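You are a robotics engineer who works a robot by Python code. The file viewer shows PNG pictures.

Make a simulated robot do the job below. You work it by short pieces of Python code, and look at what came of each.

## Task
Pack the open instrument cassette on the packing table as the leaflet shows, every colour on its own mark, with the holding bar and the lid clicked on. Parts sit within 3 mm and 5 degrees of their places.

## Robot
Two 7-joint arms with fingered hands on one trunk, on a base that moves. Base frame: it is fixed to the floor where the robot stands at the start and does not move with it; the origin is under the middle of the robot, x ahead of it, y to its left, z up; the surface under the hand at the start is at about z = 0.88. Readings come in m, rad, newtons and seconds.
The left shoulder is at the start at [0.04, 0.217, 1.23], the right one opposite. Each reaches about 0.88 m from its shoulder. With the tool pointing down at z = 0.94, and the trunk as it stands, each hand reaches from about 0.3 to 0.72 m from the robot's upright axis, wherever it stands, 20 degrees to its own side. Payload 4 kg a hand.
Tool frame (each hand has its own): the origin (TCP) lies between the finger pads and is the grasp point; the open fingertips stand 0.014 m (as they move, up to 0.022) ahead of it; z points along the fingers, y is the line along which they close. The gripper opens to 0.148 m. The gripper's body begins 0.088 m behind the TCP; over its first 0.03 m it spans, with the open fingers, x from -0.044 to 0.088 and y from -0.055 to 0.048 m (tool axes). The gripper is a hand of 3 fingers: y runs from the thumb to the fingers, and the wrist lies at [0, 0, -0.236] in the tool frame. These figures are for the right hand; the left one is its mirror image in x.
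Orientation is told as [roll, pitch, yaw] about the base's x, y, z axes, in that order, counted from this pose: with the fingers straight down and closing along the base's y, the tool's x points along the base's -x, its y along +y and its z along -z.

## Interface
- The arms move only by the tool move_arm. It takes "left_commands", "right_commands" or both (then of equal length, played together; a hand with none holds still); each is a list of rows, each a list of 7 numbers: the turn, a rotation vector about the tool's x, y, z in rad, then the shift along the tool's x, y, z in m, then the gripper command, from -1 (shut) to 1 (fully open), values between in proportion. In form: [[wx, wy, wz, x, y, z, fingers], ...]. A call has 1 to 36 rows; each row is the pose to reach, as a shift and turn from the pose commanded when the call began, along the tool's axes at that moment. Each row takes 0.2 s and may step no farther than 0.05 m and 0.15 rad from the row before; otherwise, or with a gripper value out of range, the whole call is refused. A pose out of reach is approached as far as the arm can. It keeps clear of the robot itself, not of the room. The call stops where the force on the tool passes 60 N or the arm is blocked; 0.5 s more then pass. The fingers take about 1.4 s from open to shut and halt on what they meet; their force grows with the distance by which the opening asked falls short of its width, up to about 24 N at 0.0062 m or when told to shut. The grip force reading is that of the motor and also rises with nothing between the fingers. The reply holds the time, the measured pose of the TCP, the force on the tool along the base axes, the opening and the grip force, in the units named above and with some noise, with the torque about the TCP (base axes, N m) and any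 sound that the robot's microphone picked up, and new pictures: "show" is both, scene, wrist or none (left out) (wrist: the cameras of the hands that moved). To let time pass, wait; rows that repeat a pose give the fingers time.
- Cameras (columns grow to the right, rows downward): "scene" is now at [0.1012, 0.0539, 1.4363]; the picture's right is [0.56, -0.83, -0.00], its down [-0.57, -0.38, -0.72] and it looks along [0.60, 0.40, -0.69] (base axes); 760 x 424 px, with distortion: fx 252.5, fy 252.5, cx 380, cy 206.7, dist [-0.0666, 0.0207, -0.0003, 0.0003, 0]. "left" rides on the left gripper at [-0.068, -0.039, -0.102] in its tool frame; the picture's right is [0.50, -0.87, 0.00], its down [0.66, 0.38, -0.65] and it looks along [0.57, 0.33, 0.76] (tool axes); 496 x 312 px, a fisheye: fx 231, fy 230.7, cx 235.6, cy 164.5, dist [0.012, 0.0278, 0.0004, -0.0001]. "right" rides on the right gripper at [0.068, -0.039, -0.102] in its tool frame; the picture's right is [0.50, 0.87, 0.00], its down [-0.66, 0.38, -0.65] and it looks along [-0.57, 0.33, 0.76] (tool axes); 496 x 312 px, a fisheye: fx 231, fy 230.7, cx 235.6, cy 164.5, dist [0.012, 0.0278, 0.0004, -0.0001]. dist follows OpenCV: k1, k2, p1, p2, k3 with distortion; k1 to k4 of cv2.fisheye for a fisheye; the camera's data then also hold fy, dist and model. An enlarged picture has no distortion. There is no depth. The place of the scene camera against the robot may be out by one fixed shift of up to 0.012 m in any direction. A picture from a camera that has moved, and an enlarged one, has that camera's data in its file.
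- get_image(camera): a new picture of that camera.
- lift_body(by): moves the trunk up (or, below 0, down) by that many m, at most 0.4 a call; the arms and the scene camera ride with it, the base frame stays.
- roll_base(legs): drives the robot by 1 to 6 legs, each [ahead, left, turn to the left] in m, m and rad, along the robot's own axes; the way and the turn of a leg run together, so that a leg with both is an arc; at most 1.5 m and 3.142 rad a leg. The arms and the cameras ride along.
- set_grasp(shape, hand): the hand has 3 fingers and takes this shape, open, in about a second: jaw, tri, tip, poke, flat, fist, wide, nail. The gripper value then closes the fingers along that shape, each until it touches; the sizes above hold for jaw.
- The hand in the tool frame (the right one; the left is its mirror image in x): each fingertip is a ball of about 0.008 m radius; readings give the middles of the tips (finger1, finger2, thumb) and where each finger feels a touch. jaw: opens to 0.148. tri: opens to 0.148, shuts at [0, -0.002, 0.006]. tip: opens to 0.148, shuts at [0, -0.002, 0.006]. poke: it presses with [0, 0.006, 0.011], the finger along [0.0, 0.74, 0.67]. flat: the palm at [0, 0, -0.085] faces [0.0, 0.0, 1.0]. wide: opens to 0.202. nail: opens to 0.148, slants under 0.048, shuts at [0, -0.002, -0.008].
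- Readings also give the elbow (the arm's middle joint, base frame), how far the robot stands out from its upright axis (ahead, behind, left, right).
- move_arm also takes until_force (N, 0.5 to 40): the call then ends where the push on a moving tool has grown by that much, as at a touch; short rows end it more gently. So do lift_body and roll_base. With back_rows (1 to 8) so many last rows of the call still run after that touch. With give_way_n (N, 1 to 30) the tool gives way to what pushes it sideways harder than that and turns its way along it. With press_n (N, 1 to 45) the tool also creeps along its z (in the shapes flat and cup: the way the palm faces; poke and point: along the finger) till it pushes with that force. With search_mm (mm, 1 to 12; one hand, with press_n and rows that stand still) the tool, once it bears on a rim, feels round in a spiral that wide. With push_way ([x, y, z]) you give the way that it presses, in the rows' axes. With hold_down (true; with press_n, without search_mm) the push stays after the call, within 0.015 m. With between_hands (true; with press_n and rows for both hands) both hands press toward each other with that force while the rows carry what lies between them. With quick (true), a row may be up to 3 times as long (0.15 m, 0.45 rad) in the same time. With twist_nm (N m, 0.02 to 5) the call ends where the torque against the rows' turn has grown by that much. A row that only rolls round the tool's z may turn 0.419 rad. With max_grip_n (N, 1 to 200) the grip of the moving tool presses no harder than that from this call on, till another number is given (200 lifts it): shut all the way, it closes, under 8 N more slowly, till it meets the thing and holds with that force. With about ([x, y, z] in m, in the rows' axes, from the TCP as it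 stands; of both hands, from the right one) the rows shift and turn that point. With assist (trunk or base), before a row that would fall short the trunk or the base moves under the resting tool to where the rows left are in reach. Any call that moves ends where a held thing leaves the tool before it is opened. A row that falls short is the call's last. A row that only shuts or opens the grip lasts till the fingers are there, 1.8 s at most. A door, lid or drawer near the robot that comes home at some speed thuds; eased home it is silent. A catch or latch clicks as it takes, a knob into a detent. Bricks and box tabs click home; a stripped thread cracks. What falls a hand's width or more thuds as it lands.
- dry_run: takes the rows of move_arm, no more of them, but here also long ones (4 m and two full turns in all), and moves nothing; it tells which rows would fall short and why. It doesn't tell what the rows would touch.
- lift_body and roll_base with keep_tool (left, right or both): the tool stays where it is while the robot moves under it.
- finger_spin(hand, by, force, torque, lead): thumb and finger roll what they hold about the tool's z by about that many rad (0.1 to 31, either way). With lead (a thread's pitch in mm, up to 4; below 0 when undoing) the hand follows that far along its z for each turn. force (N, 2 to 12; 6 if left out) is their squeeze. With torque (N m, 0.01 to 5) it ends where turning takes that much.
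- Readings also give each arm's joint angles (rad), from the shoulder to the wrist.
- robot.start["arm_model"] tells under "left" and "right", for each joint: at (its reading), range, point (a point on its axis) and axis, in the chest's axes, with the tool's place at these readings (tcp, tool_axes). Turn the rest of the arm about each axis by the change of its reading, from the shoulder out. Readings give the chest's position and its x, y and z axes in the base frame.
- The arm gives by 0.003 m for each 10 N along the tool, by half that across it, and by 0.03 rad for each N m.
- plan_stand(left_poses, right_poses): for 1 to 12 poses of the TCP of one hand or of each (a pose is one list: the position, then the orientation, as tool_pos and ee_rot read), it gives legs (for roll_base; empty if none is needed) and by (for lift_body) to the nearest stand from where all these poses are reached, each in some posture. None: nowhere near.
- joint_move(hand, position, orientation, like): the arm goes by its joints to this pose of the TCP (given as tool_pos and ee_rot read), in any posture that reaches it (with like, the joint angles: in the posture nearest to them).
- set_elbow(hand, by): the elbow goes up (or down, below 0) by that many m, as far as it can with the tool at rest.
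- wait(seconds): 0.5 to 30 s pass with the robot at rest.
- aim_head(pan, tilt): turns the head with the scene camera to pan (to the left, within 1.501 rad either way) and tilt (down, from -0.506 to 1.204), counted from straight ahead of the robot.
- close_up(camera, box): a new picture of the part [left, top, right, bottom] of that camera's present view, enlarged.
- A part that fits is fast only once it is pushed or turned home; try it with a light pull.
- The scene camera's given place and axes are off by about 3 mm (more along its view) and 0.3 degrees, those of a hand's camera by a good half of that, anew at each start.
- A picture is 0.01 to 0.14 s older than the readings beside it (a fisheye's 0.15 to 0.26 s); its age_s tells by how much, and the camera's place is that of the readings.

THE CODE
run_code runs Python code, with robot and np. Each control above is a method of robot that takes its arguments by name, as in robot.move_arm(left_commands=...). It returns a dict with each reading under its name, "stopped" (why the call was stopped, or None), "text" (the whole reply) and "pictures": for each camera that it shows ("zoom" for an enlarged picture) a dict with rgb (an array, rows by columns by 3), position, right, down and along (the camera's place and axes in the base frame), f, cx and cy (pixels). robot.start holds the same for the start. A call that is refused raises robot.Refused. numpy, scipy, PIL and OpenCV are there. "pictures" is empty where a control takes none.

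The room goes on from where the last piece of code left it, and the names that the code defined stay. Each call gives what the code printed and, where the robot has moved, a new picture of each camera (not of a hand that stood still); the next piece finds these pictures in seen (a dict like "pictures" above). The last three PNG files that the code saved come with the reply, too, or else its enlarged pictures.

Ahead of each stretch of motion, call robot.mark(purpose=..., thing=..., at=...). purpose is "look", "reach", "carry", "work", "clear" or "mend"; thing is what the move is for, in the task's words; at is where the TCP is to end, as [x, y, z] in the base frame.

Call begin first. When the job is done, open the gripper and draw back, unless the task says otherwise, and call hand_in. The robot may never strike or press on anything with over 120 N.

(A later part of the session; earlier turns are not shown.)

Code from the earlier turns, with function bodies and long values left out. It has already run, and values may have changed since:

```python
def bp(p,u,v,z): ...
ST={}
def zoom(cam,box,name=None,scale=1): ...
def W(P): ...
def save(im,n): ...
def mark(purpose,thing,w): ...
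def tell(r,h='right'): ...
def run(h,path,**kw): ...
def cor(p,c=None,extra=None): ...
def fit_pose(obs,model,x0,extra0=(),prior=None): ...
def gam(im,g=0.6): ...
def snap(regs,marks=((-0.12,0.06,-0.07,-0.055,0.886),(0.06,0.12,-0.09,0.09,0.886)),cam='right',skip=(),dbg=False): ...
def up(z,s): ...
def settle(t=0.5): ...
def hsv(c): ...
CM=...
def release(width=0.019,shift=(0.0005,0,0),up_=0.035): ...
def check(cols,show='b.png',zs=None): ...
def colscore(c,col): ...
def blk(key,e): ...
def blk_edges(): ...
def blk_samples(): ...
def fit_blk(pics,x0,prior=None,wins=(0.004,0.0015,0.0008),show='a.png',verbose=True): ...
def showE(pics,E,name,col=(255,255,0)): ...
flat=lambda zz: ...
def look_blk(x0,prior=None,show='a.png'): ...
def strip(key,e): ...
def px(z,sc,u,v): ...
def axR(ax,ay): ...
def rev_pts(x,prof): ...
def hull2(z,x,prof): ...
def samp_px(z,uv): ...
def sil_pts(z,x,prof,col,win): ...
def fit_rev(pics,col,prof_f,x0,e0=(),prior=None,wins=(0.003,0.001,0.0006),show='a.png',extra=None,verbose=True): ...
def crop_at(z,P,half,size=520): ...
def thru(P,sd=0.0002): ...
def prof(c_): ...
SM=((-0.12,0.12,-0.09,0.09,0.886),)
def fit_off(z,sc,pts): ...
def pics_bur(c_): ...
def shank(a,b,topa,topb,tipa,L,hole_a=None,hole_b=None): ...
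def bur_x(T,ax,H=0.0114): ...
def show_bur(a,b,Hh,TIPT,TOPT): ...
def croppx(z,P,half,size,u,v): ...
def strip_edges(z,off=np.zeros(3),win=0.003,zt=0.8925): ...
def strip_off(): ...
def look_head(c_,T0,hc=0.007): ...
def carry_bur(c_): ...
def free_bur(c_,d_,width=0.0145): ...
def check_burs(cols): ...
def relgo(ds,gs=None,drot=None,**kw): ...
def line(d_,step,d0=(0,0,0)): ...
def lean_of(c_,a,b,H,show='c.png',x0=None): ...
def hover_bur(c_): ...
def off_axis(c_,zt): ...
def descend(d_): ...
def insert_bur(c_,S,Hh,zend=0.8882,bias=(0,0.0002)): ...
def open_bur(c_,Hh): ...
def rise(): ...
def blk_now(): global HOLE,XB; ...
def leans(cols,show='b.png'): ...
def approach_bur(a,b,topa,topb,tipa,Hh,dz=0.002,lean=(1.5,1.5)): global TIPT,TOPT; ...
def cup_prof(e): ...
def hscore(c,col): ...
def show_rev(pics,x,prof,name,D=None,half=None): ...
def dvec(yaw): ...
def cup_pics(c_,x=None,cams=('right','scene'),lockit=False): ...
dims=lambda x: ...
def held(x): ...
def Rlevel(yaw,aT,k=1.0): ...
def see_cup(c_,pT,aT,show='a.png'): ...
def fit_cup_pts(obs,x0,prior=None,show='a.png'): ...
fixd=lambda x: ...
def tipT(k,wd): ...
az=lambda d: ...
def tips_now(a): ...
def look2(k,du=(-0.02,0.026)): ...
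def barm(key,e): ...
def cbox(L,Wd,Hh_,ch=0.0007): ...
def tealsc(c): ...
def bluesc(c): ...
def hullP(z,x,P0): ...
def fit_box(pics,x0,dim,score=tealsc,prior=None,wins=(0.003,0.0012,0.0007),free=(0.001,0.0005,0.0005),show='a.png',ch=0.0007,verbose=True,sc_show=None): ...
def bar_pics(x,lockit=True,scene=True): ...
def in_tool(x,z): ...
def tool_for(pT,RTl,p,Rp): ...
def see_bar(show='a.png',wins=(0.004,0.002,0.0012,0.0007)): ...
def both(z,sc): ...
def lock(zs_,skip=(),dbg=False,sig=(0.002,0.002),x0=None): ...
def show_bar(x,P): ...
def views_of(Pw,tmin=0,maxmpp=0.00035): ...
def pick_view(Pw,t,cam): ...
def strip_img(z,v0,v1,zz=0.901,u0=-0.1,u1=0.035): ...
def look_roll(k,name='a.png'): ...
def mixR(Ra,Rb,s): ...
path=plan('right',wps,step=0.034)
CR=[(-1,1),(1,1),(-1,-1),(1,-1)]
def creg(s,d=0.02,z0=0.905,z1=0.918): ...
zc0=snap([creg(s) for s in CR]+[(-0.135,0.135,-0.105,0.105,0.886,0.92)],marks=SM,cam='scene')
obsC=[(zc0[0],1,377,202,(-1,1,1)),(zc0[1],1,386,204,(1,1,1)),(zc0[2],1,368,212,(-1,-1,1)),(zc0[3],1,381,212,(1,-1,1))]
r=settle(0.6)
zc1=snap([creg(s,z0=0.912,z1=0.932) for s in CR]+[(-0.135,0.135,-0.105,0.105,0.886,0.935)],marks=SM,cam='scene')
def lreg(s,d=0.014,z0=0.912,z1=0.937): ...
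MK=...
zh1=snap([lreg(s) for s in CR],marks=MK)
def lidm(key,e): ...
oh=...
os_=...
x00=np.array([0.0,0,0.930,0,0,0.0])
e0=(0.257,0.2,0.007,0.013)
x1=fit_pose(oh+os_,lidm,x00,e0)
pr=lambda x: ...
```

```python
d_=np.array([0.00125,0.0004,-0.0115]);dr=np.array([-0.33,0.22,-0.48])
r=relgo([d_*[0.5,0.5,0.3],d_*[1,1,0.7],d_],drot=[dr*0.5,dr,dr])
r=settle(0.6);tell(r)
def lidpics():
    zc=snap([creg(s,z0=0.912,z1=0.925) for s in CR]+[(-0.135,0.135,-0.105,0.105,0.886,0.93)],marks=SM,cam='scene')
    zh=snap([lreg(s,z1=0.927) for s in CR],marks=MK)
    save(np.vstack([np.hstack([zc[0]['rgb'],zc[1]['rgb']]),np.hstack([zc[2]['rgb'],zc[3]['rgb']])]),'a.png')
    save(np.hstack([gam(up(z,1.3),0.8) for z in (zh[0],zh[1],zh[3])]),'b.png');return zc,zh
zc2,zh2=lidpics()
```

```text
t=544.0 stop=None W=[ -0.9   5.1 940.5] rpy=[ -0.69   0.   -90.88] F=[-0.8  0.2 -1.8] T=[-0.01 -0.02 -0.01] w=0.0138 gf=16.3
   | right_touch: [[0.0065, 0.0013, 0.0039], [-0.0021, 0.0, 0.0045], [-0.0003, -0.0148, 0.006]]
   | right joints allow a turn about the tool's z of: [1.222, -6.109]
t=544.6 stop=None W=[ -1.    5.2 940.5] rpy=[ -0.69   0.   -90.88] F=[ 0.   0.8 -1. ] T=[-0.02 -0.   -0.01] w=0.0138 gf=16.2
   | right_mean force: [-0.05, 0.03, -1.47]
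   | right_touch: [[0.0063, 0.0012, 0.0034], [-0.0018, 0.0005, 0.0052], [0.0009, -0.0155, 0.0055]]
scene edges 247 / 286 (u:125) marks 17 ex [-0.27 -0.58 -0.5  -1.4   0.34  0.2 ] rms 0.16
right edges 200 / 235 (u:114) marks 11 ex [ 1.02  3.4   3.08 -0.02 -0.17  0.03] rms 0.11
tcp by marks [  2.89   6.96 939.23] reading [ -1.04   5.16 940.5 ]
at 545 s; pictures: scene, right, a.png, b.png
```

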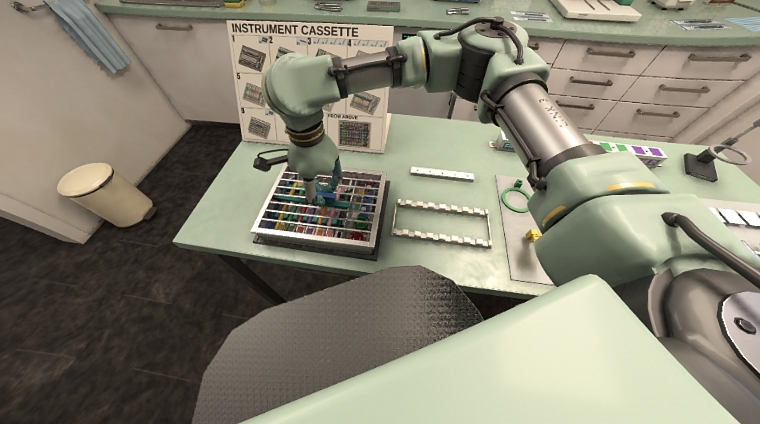

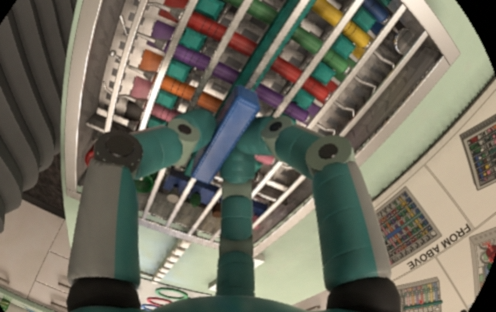

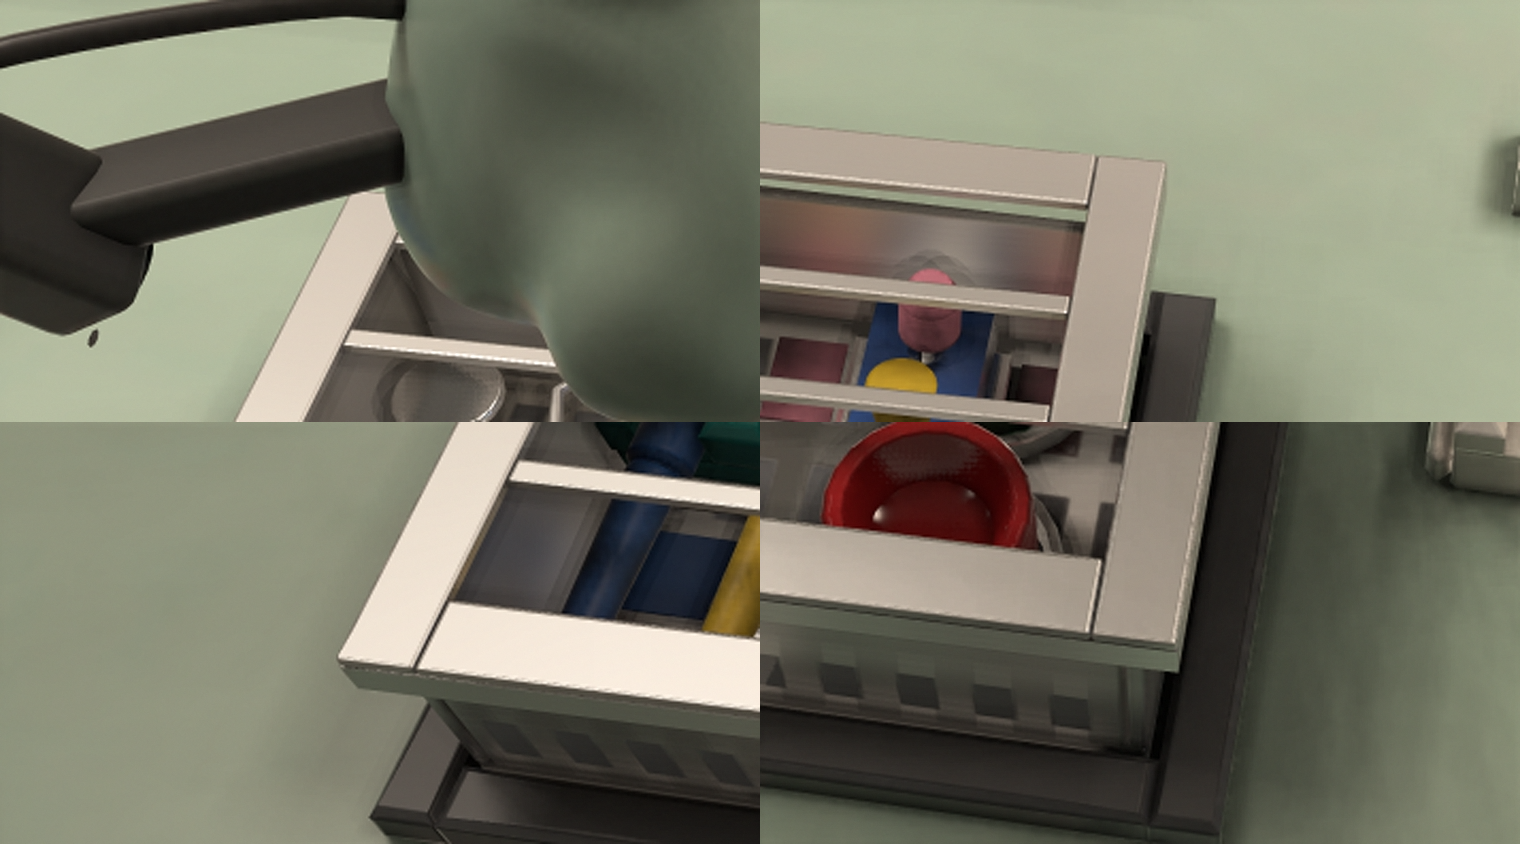

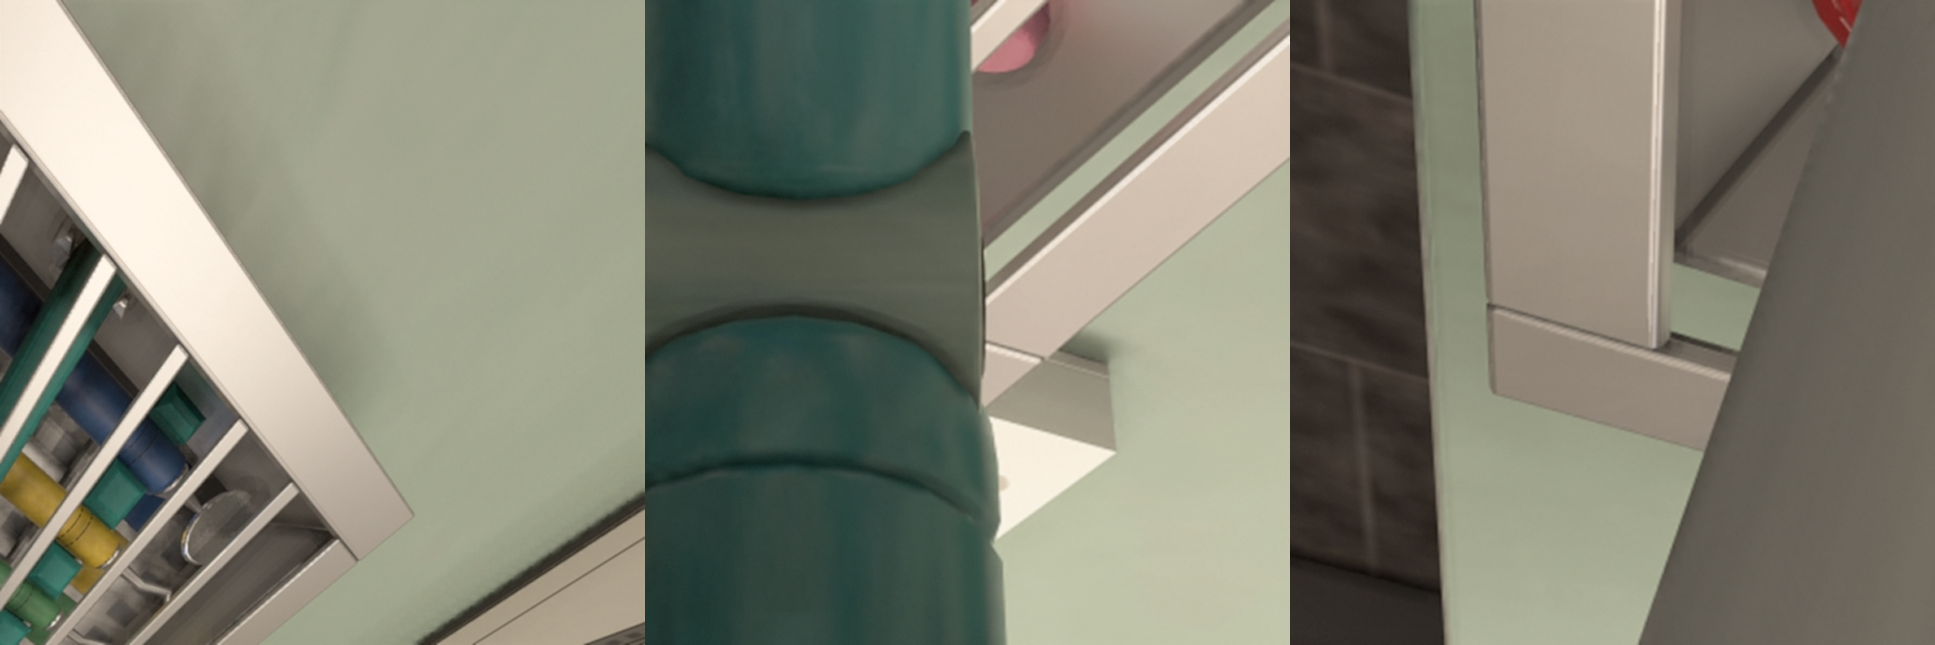

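```python
oh=[(zh2[0],1.3,415,515,(-1,1,'o')),(zh2[0],1.3,358,561,(-1,1,'s')),(zh2[0],1.3,337,541,(-1,1,'i')),(zh2[1],1.3,1046-645,359,(1,1,'s')),
    (zh2[3],1.3,1490-1290,392,(1,-1,'o')),(zh2[3],1.3,1488-1290,306,(1,-1,'s')),(zh2[3],1.3,1658-1290,350,(1,-1,'i'))]
os_=[(zc2[1],1,406,162,(1,1,'o')),(zc2[1],1,336,156,(1,1,'s')),(zc2[1],1,328,208,(1,1,'i')),(zc2[2],1,338,658-422,(-1,-1,'o')),(zc2[2],1,415,668-422,(-1,-1,'s')),(zc2[2],1,450,601-422,(-1,-1,'i')),
     (zc2[3],1,417,645-422,(1,-1,'o')),(zc2[3],1,332,635-422,(1,-1,'s')),(zc2[3],1,342,559-422,(1,-1,'i'))]
x00=np.array([0.0,0,0.919,0,0,0.0]);E1=np.array([0.2569,0.2005,0.0075,0.0117])
pr=lambda x:list((x[6:]-E1)/np.array([0.0005,0.0005,0.00001,0.0005]))
x2=fit_pose(oh+os_,lidm,x00,E1,prior=pr)
pr2=lambda x:list((x[6:]-x2[6:])/0.00005)
xa=fit_pose(oh,lidm,x00,x2[6:],prior=pr2);xb=fit_pose(os_,lidm,x00,x2[6:],prior=pr2)
```

```text
pos [  1.77  -0.71 919.09] deg [-0.01 -0.41  0.61] extra [256.44 200.39   7.5   11.39] | sd [0.17 0.22 0.23] [0.08 0.11 0.07]
  res [-0.4  0.5 -0.4  1.4  0.6 -4.6 -1.1 -0.4  0.1 -0.  -0.6 -1.4  1.   0.8 -0.1 -0.8  0.1 -1.1 -0.4 -1.3 -1.3  0.7 -0.7  0.6 -0.8 -0.8  0.2  0.1  0.  -0.1  1.4
 -0.3 -0.9 -0.2  0.  -0.6]
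pos [  1.64  -0.62 919.07] deg [-0.01 -0.48  0.6 ] extra [256.44 200.39   7.5   11.39] | sd [0.29 0.27 0.14] [0.09 0.12 0.08]
  res [-0.4  0.1 -0.2  1.   0.8 -5.  -0.4  0.   0.1  0.2 -0.6 -1.2  1.   1.  -0.1  0.1 -0.  -0.1]
pos [  1.67  -0.32 918.21] deg [-0.09 -0.48  0.52] extra [256.44 200.39   7.5   11.38] | sd [0.23 0.4  0.48] [0.22 0.26 0.1 ]
  res [-0.   0.3  0.3 -0.  -0.3 -0.3 -0.3  0.4  0.2  0.4  0.2 -1.  -0.3  0.2 -0.4 -0.   0.9 -0.2  0.   0.  -0.  -0.1]
at 545 s; pictures: none, as the robot has not moved
```

```python
d_=np.array([-0.0007,0.0005,-0.001]);dr=np.array([0,0.43,-0.58])
r=relgo([d_*0.6,d_],drot=[dr*0.6,dr])
r=settle(0.6);tell(r)
zc3,zh3=lidpics()
```

```text
t=545.4 stop=None W=[ -2.3   4.9 937.5] rpy=[ -0.74   0.74 -91.91] F=[ 0.4  0.2 -2.2] T=[0.02 0.03 0.  ] w=0.0138 gf=15.9
   | right_touch: [[0.0063, 0.0009, 0.0035], [-0.0018, 0.0012, 0.0052], [-0.0001, -0.0145, 0.0066]]
   | right joints allow a turn about the tool's z of: [1.222, -6.109]
t=546.0 stop=None W=[ -2.5   4.7 937.7] rpy=[ -0.74   0.74 -91.91] F=[ 0.6  0.8 -1.9] T=[ 0.    0.01 -0.01] w=0.0139 gf=16.2
   | right_mean force: [-0.52, -0.16, -1.72]
   | right_touch: [[0.006, 0.0011, 0.0047], [-0.0019, 0.0009, 0.0053], [0.0002, -0.0153, 0.0063]]
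scene edges 260 / 288 (u:130) marks 17 ex [-0.02 -0.98 -0.74 -2.06 -0.06  0.11] rms 0.16
right edges 198 / 220 (u:115) marks 12 ex [ 0.85  3.64  3.36  0.12 -0.52  0.21] rms 0.11
tcp by marks [  1.57   7.28 937.5 ] reading [ -2.5    4.73 937.7 ]
at 546 s; pictures: scene, a.png, b.png
```

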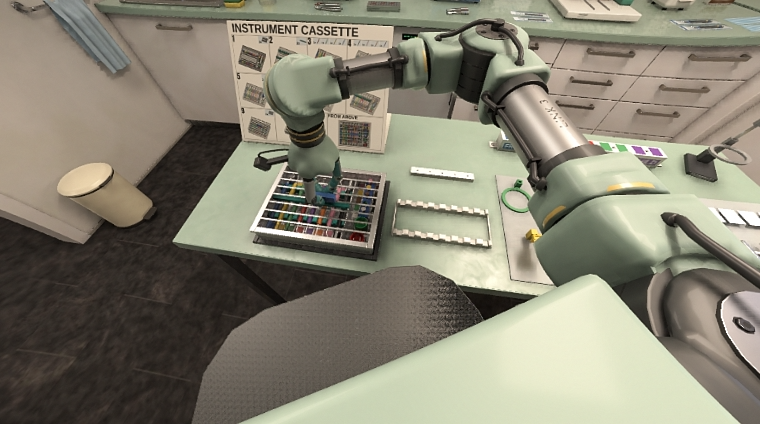

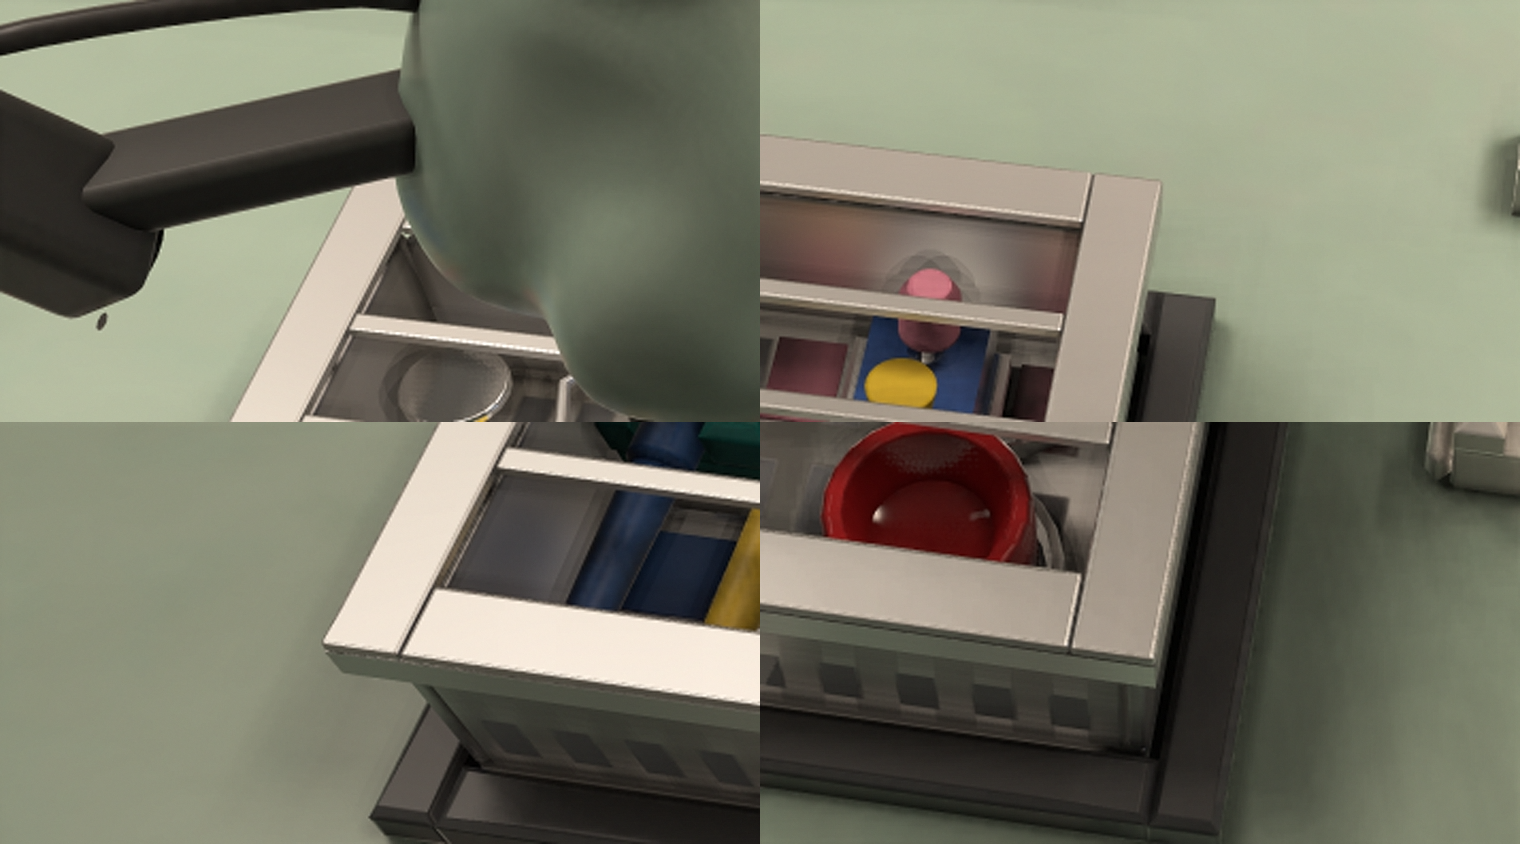

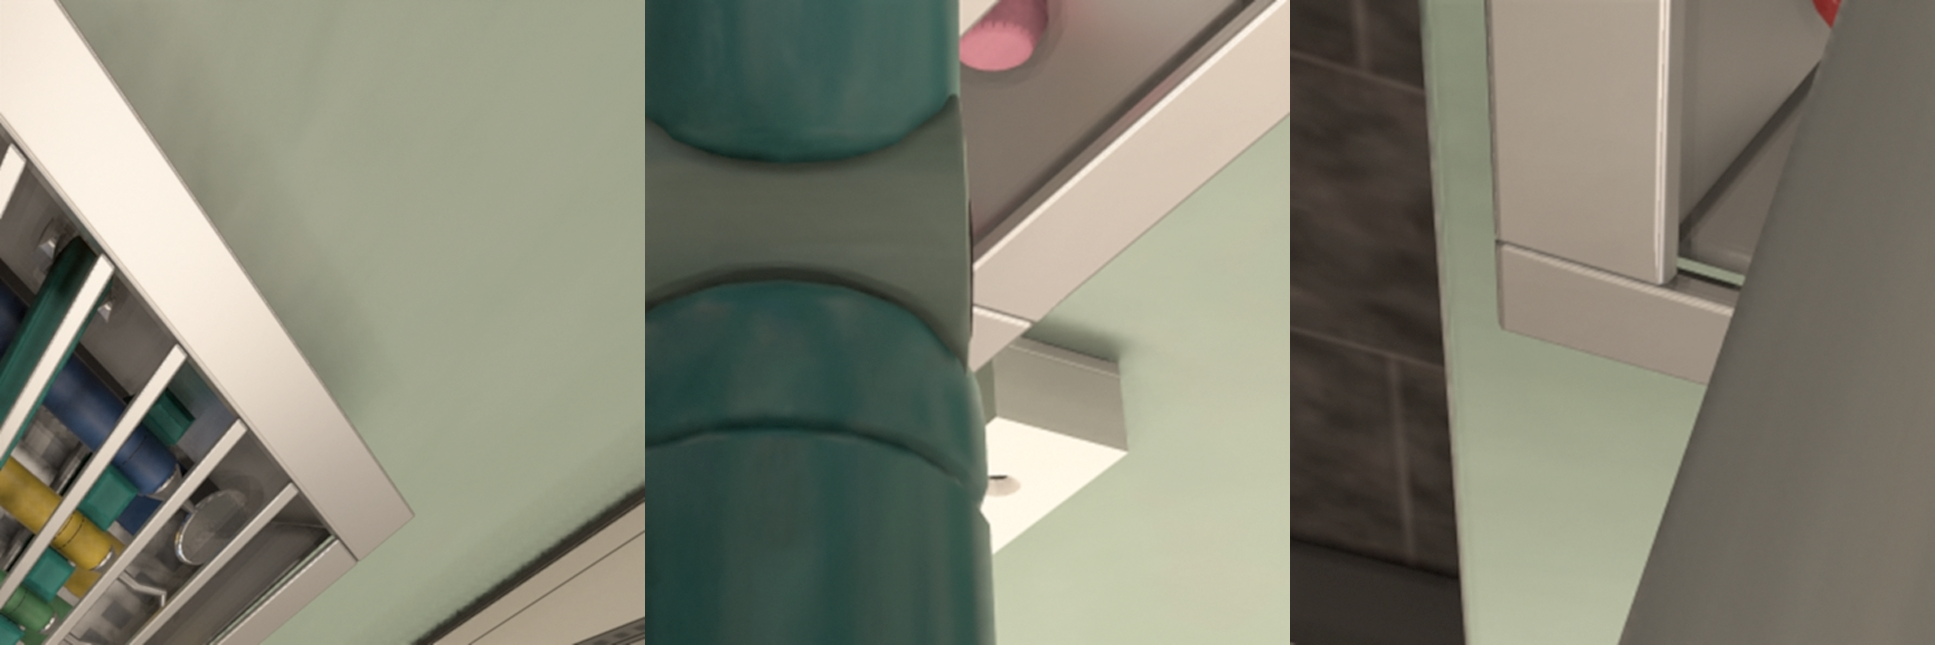

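```python
oh=[(zh3[0],1.3,415,515,(-1,1,'o')),(zh3[0],1.3,358,561,(-1,1,'s')),(zh3[0],1.3,337,541,(-1,1,'i')),(zh3[1],1.3,1033-645,322,(1,1,'s')),
    (zh3[3],1.3,1500-1290,328,(1,-1,'o')),(zh3[3],1.3,1498-1290,241,(1,-1,'s')),(zh3[3],1.3,1665-1290,285,(1,-1,'i'))]
os_=[(zc3[1],1,402,181,(1,1,'o')),(zc3[1],1,332,174,(1,1,'s')),(zc3[1],1,323,225,(1,1,'i')),(zc3[2],1,324,645-422,(-1,-1,'o')),(zc3[2],1,401,656-422,(-1,-1,'s')),(zc3[2],1,436,588-422,(-1,-1,'i')),
     (zc3[3],1,395,660-422,(1,-1,'o')),(zc3[3],1,310,649-422,(1,-1,'s')),(zc3[3],1,321,573-422,(1,-1,'i'))]
x3=fit_pose(oh+os_,lidm,x00,E1,prior=pr)
pr2=lambda x:list((x[6:]-x3[6:])/0.00005)
xa=fit_pose(oh,lidm,x00,x3[6:],prior=pr2);xb=fit_pose(os_,lidm,x00,x3[6:],prior=pr2)
print(np.round(ST['right_joints'],3) if 'right_joints' in ST else [k for k in ST])
```

```text
pos [  0.15  -0.57 917.5 ] deg [-0.02  0.35 -0.16] extra [256.17 200.22   7.5   11.31] | sd [0.15 0.19 0.21] [0.07 0.1  0.06]
  res [-0.3  0.  -0.3  1.2  0.4 -4.7  0.3  0.2  0.3  0.  -0.5 -0.3  0.9  1.5 -0.2  0.1  0.4 -0.3 -0.1 -0.3 -0.7 -0.  -0.4  0.  -0.1 -0.7 -0.6  1.2 -0.4  0.8  1.
  0.9 -1.5 -0.6 -0.  -0.8]
pos [  0.2   -0.65 917.52] deg [-0.01  0.39 -0.16] extra [256.17 200.23   7.5   11.3 ] | sd [0.27 0.25 0.13] [0.09 0.11 0.08]
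  res [-0.2  0.1 -0.2  1.3  0.5 -4.6 -0.2  0.   0.2 -0.2 -0.7 -0.5  0.7  1.3 -0.   0.1  0.  -0.1]
pos [  0.18  -0.52 917.28] deg [-0.27  0.14 -0.14] extra [256.17 200.22   7.5   11.31] | sd [0.24 0.38 0.48] [0.22 0.25 0.1 ]
  res [-0.2  0.3  0.4 -0.1 -0.1 -0.2 -0.3  0.2 -0.   0.2  0.3 -0.4 -0.5  0.2 -0.3 -0.1  1.1 -0.1  0.  -0.   0.  -0. ]
['stopped', 'time_s', 'left_tool_pos', 'left_ee_rot', 'left_wrist_force', 'left_wrist_torque', 'left_width', 'left_finger_force', 'left_shape', 'left_fingertips', 'left_joint angles', 'left_elbow', 'right_tool_pos', 'right_ee_rot', 'right_wrist_force', 'right_wrist_torque', 'right_width', 'right_finger_force', 'right_shape', 'right_fingertips', 'right_joint angles', 'right_elbow', 'trunk travel left (down, up)', 'robot x, y, heading', 'stands out', 'chest position', 'chest axes', 'head pan, tilt', 'arm_model', 'cut short', "right joints allow a turn about the tool's z of", 'left_mean force', 'right_mean force', 'right_touch', 'stopped in row 10 (right hand)', 'stopped in row 8 (right hand)', 'stopped in row 5 (right hand)', 'stopped in row 9 (right hand)', 'stopped in row 7 (right hand)', 'stopped in row 6 (right hand)', 'stopped in row 3 (right hand)', 'heard', 'stopped in row 4 (right hand)', 'stopped in row 11 (right hand)']
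at 546 s; pictures: none, as the robot has not moved
```

```python
mark('work','lid',(-0.002,0.005,0.930))
c_=np.array([0.0005,0.0004,0]);dr=np.array([0,-0.1,0.05])
ds=[c_+[0,0,-0.0005]]+[c_+[0,0,-0.0005-0.001*i] for i in range(1,11)]
r=relgo(ds,drot=[dr]*len(ds),until_force=4)
r=settle(0.6);tell(r)
zc4,zh4=lidpics()
```

```text
t=548.6 stop=stopped in row 11 (right hand): the force on the tool changed by as much as was asked; the commanded pose now lies on the row's line, as far along as the tool got W=[ -2.8   5.6 932.6] rpy=[ -0.8    0.8  -91.85] F=[-0.1  1.1  0.1] T=[-0.01  0.03  0.01] w=0.0137 gf=16.0
   | right_touch: [[0.0057, 0.0009, 0.0048], [-0.0014, 0.0015, 0.0049], [-0.0003, -0.0147, 0.0063]]
   | right joints allow a turn about the tool's z of: [1.222, -6.109]
   | stopped in row 11 (right hand): the force on the tool changed by as much as was asked; the commanded pose now lies on the row's line, as far along as the tool got
t=549.2 stop=None W=[ -2.7   5.4 932.7] rpy=[ -0.69   0.74 -91.85] F=[ 0.  -0.3 -0.8] T=[-0.03  0.02 -0.02] w=0.0137 gf=15.8
   | right_mean force: [-0.6, 0.1, -1.13]
   | right_touch: [[0.0056, 0.0009, 0.0048], [-0.0019, 0.0003, 0.0048], [0.0005, -0.015, 0.0055]]
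scene edges 251 / 279 (u:132) marks 15 ex [ 0.06 -0.55 -0.87 -1.23 -0.03  0.34] rms 0.16
right edges 202 / 215 (u:95) marks 13 ex [ 1.73  3.96  2.47  0.55 -0.11 -0.13] rms 0.12
tcp by marks [  2.04   7.56 931.69] reading [ -2.73   5.42 932.7 ]
at 549 s; pictures: scene, right, a.png, b.png
```

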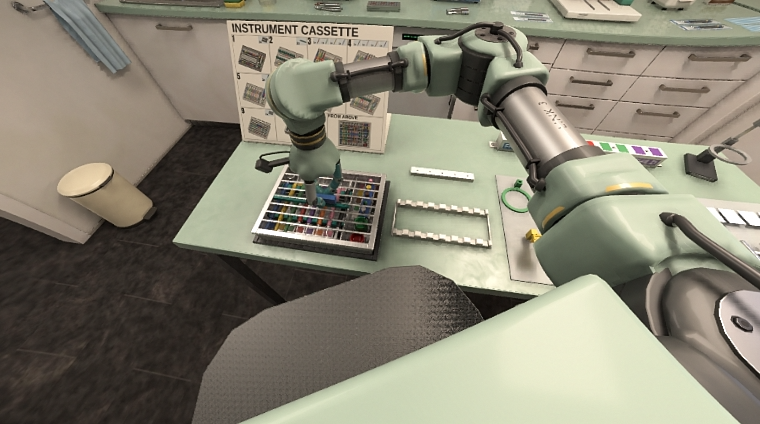

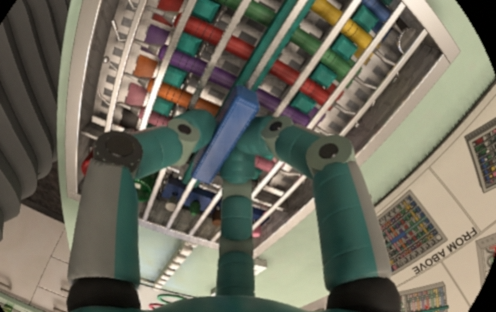

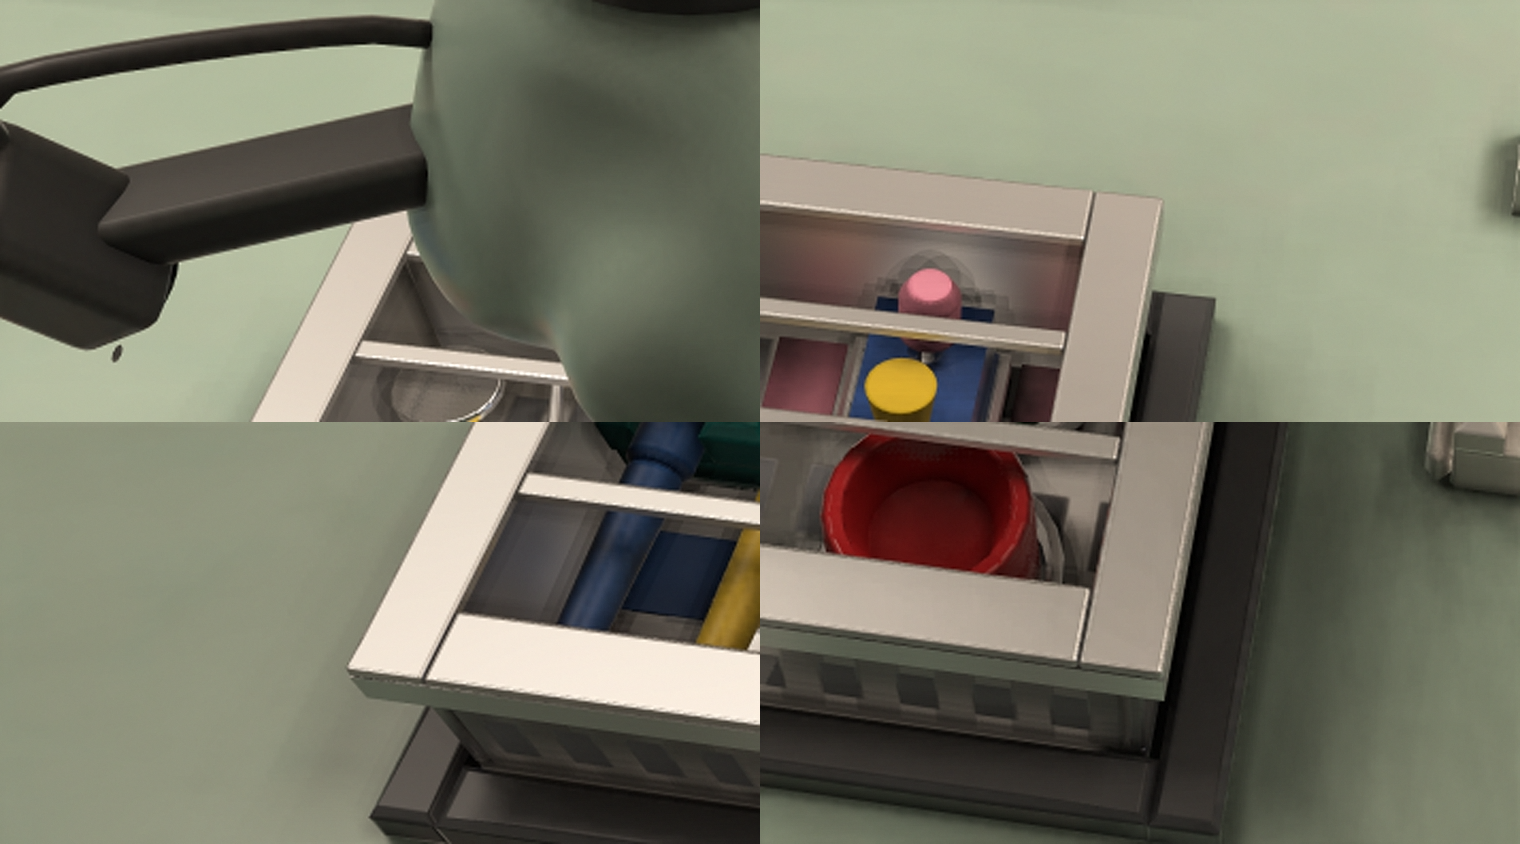

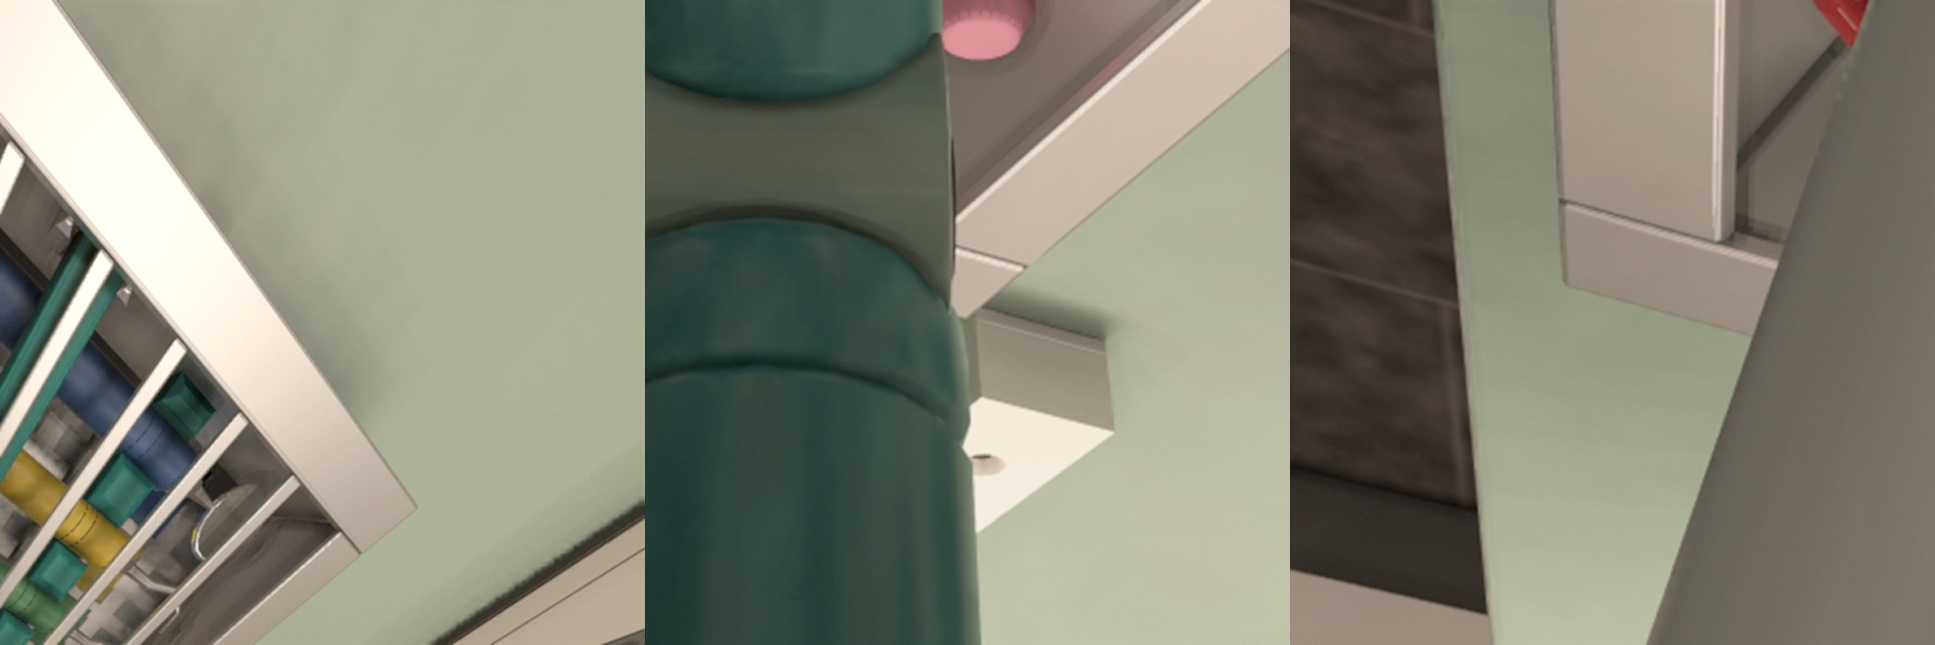

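```python
oh=[(zh4[0],1.3,417,507,(-1,1,'o')),(zh4[0],1.3,360,553,(-1,1,'s')),(zh4[0],1.3,339,532,(-1,1,'i')),(zh4[1],1.3,1027-645,267,(1,1,'s')),
    (zh4[3],1.3,1564-1290,285,(1,-1,'o')),(zh4[3],1.3,1560-1290,201,(1,-1,'s')),(zh4[3],1.3,1722-1290,242,(1,-1,'i'))]
os_=[(zc4[1],1,403,199,(1,1,'o')),(zc4[1],1,334,192,(1,1,'s')),(zc4[1],1,324,242,(1,1,'i')),(zc4[2],1,348,670-422,(-1,-1,'o')),(zc4[2],1,425,680-422,(-1,-1,'s')),(zc4[2],1,460,613-422,(-1,-1,'i')),
     (zc4[3],1,404,674-422,(1,-1,'o')),(zc4[3],1,320,664-422,(1,-1,'s')),(zc4[3],1,330,588-422,(1,-1,'i'))]
x4=fit_pose(oh+os_,lidm,x00,E1,prior=pr)
pr2=lambda x:list((x[6:]-x4[6:])/0.00005)
xa=fit_pose(oh,lidm,x00,x4[6:],prior=pr2);xb=fit_pose(os_,lidm,x00,x4[6:],prior=pr2)
```

```text
pos [  0.61  -0.13 911.6 ] deg [-0.05 -0.    0.14] extra [256.66 200.43   7.5   11.35] | sd [0.15 0.18 0.21] [0.07 0.1  0.06]
  res [-0.5  0.3  0.   2.   0.4 -2.4 -0.5 -0.3 -0.3 -0.3 -0.3 -1.   1.1  1.3 -0.3 -0.4 -0.  -0.6  0.1 -0.2 -0.5  0.5 -0.4  0.6 -0.5 -0.4 -0.1  0.  -0.  -0.4  1.5
 -0.3 -0.5 -0.1  0.  -0.7]
pos [  0.61  -0.15 911.61] deg [-0.04 -0.02  0.16] extra [256.66 200.43   7.5   11.35] | sd [0.28 0.26 0.14] [0.09 0.11 0.08]
  res [-0.5 -0.1  0.1  1.7  0.4 -2.8 -0.3  0.  -0.2 -0.1 -0.3 -0.7  1.1  1.5 -0.1  0.1 -0.  -0.1]
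pos [  0.53   0.12 911.18] deg [-0.02 -0.01  0.08] extra [256.66 200.43   7.5   11.35] | sd [0.23 0.38 0.48] [0.22 0.26 0.1 ]
  res [-0.2  0.   0.1 -0.2  0.1  0.2 -0.   0.2  0.   0.4 -0.  -0.6 -0.5  0.2 -0.4 -0.2  1.2 -0.1 -0.   0.  -0.  -0. ]
at 549 s; pictures: none, as the robot has not moved
```

```python
r=relgo(line((0,0,-0.007),0.0007),until_force=12)
print(r.get('heard'))
r=settle(0.5);tell(r);print(ST['right_fingertips'])
```

```text
t=551.8 stop=stopped in row 10 (right hand): the force on the tool changed by as much as was asked; the commanded pose now lies on the row's line, as far along as the tool got W=[ -3.    5.5 932.3] rpy=[ -0.86   0.74 -91.85] F=[0.3 0.3 0. ] T=[-0.04 -0.01  0.  ] w=0.0142 gf=16.4
   | right_touch: [[0.0064, 0.0014, 0.0045], [-0.0022, 0.0001, 0.0048], [-0.0003, -0.0149, 0.0052]]
   | right joints allow a turn about the tool's z of: [1.222, -6.109]
   | stopped in row 10 (right hand): the force on the tool changed by as much as was asked; the commanded pose now lies on the row's line, as far along as the tool got
None
t=552.3 stop=None W=[ -2.6   5.3 932.3] rpy=[ -0.69   0.8  -91.85] F=[-1.1 -0.   0.4] T=[0.01 0.01 0.  ] w=0.0142 gf=15.5
   | right_mean force: [0.31, -0.86, 0.25]
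   | right_touch: [[0.0053, 0.0014, 0.0042], [-0.0016, 0.0012, 0.0053], [0.0007, -0.0146, 0.0057]]
[[0.0083, 0.0043, 0.0031], [-0.0036, 0.0039, 0.0048], [-0.0004, -0.0196, 0.0059]]
at 552 s; pictures: scene
```

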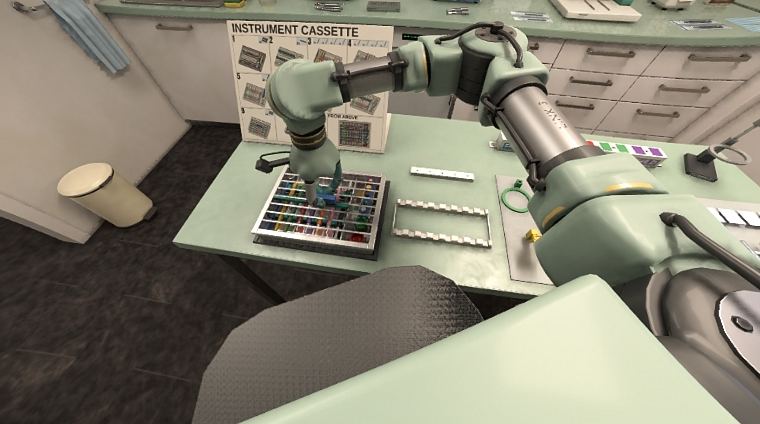

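```python
r=relgo([(0,0,0)]*7,press_n=18)
print(r.get('heard'));print(ST['right_fingertips'])
```

```text
t=553.9 stop=None W=[ -2.    4.5 931.1] rpy=[ -0.8    1.09 -91.85] F=[ 2.2  0.6 16.4] T=[-0.08  0.01 -0.01] w=0.0148 gf=16.2
   | right_mean force: [-0.68, 0.91, 12.51]
   | right_touch: [[0.0059, 0.0009, 0.0045], [-0.0027, 0.0001, 0.006], [-0.0002, -0.0155, 0.0064]]
   | right joints allow a turn about the tool's z of: [1.222, -6.109]
None
[[0.0083, 0.0043, 0.0031], [-0.0036, 0.0039, 0.0048], [-0.0004, -0.0196, 0.0059]]
at 554 s; pictures: scene
```

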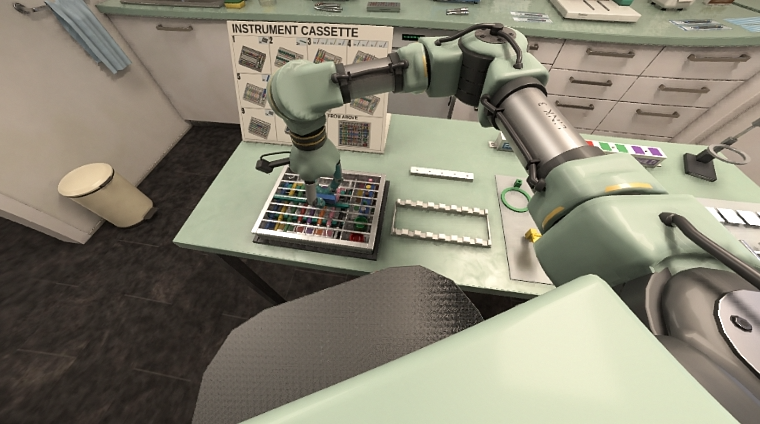

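```python
print(r['text'])
zc5,zh5=lidpics()
z=zoom('scene',[236,105,335,152]);save(up(z,2),'c.png')
```

```text
time_s: 553.9
left_tool_pos: [1.2318, -0.0486, 1.1712]
left_ee_rot: [-0.002, 0.001, -2.38]
left_wrist_force: [-0.5, -0.7, -0.5]
left_mean force: [0.0, -0.01, -0.04]
left_wrist_torque: [0.04, 0.0, 0.01]
left_width: 0.1476
left_finger_force: 0.1
left_shape: jaw
left_fingertips: [[-0.071, 0.0411, 0.0063], [0.0716, 0.0404, 0.0065], [-0.0003, -0.082, 0.0062]]
left_joint angles: [-0.089, 2.21, 0.115, 1.6, -1.541, 1.892, -2.084]
left_elbow: [1.4343, 0.1461, 1.3943]
right_tool_pos: [0.7957, 0.2736, 0.9311]
right_ee_rot: [-0.014, 0.019, 1.803]
right_wrist_force: [-1.2, 2.0, 16.4]
right_mean force: [-0.68, 0.91, 12.51]
right_wrist_torque: [0.01, -0.08, -0.01]
right_width: 0.0148
right_finger_force: 16.2
right_shape: jaw
right_fingertips: [[0.0083, 0.0043, 0.0031], [-0.0036, 0.0039, 0.0048], [-0.0004, -0.0196, 0.0059]]
right_touch: [[0.0059, 0.0009, 0.0045], [-0.0027, 0.0001, 0.006], [-0.0002, -0.0155, 0.0064]]
right_joint angles: [1.616, 0.321, -1.667, 1.761, 2.142, -1.754, 2.51]
right_elbow: [0.6513, 0.5237, 1.1883]
right joints allow a turn about the tool's z of: [1.222, -6.109]
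trunk travel left (down, up): [-0.349, 0.156]
robot x, y, heading: [1.1515, 0.5761, -2.373]
stands out: [0.524, 0.276, 0.588, 0.359]
chest position: [1.1481, 0.5726, 1.1779]
chest axes: [[-0.7228, -0.691, -0.0024], [0.691, -0.7228, -0.0016], [-0.0007, -0.0028, 1.0]]
head pan, tilt: [-0.351, 0.949]
scene edges 241 / 277 (u:133) marks 16 ex [ 0.05  0.18 -1.05  0.09  0.15  0.57] rms 0.17
right edges 197 / 215 (u:87) marks 13 ex [ 1.61  2.4   4.01  0.5  -0.38  0.15] rms 0.12
tcp by marks [  2.16   7.42 930.24] reading [ -2.04   4.5  931.1 ]
at 554 s; pictures: a.png, b.png, c.png
```

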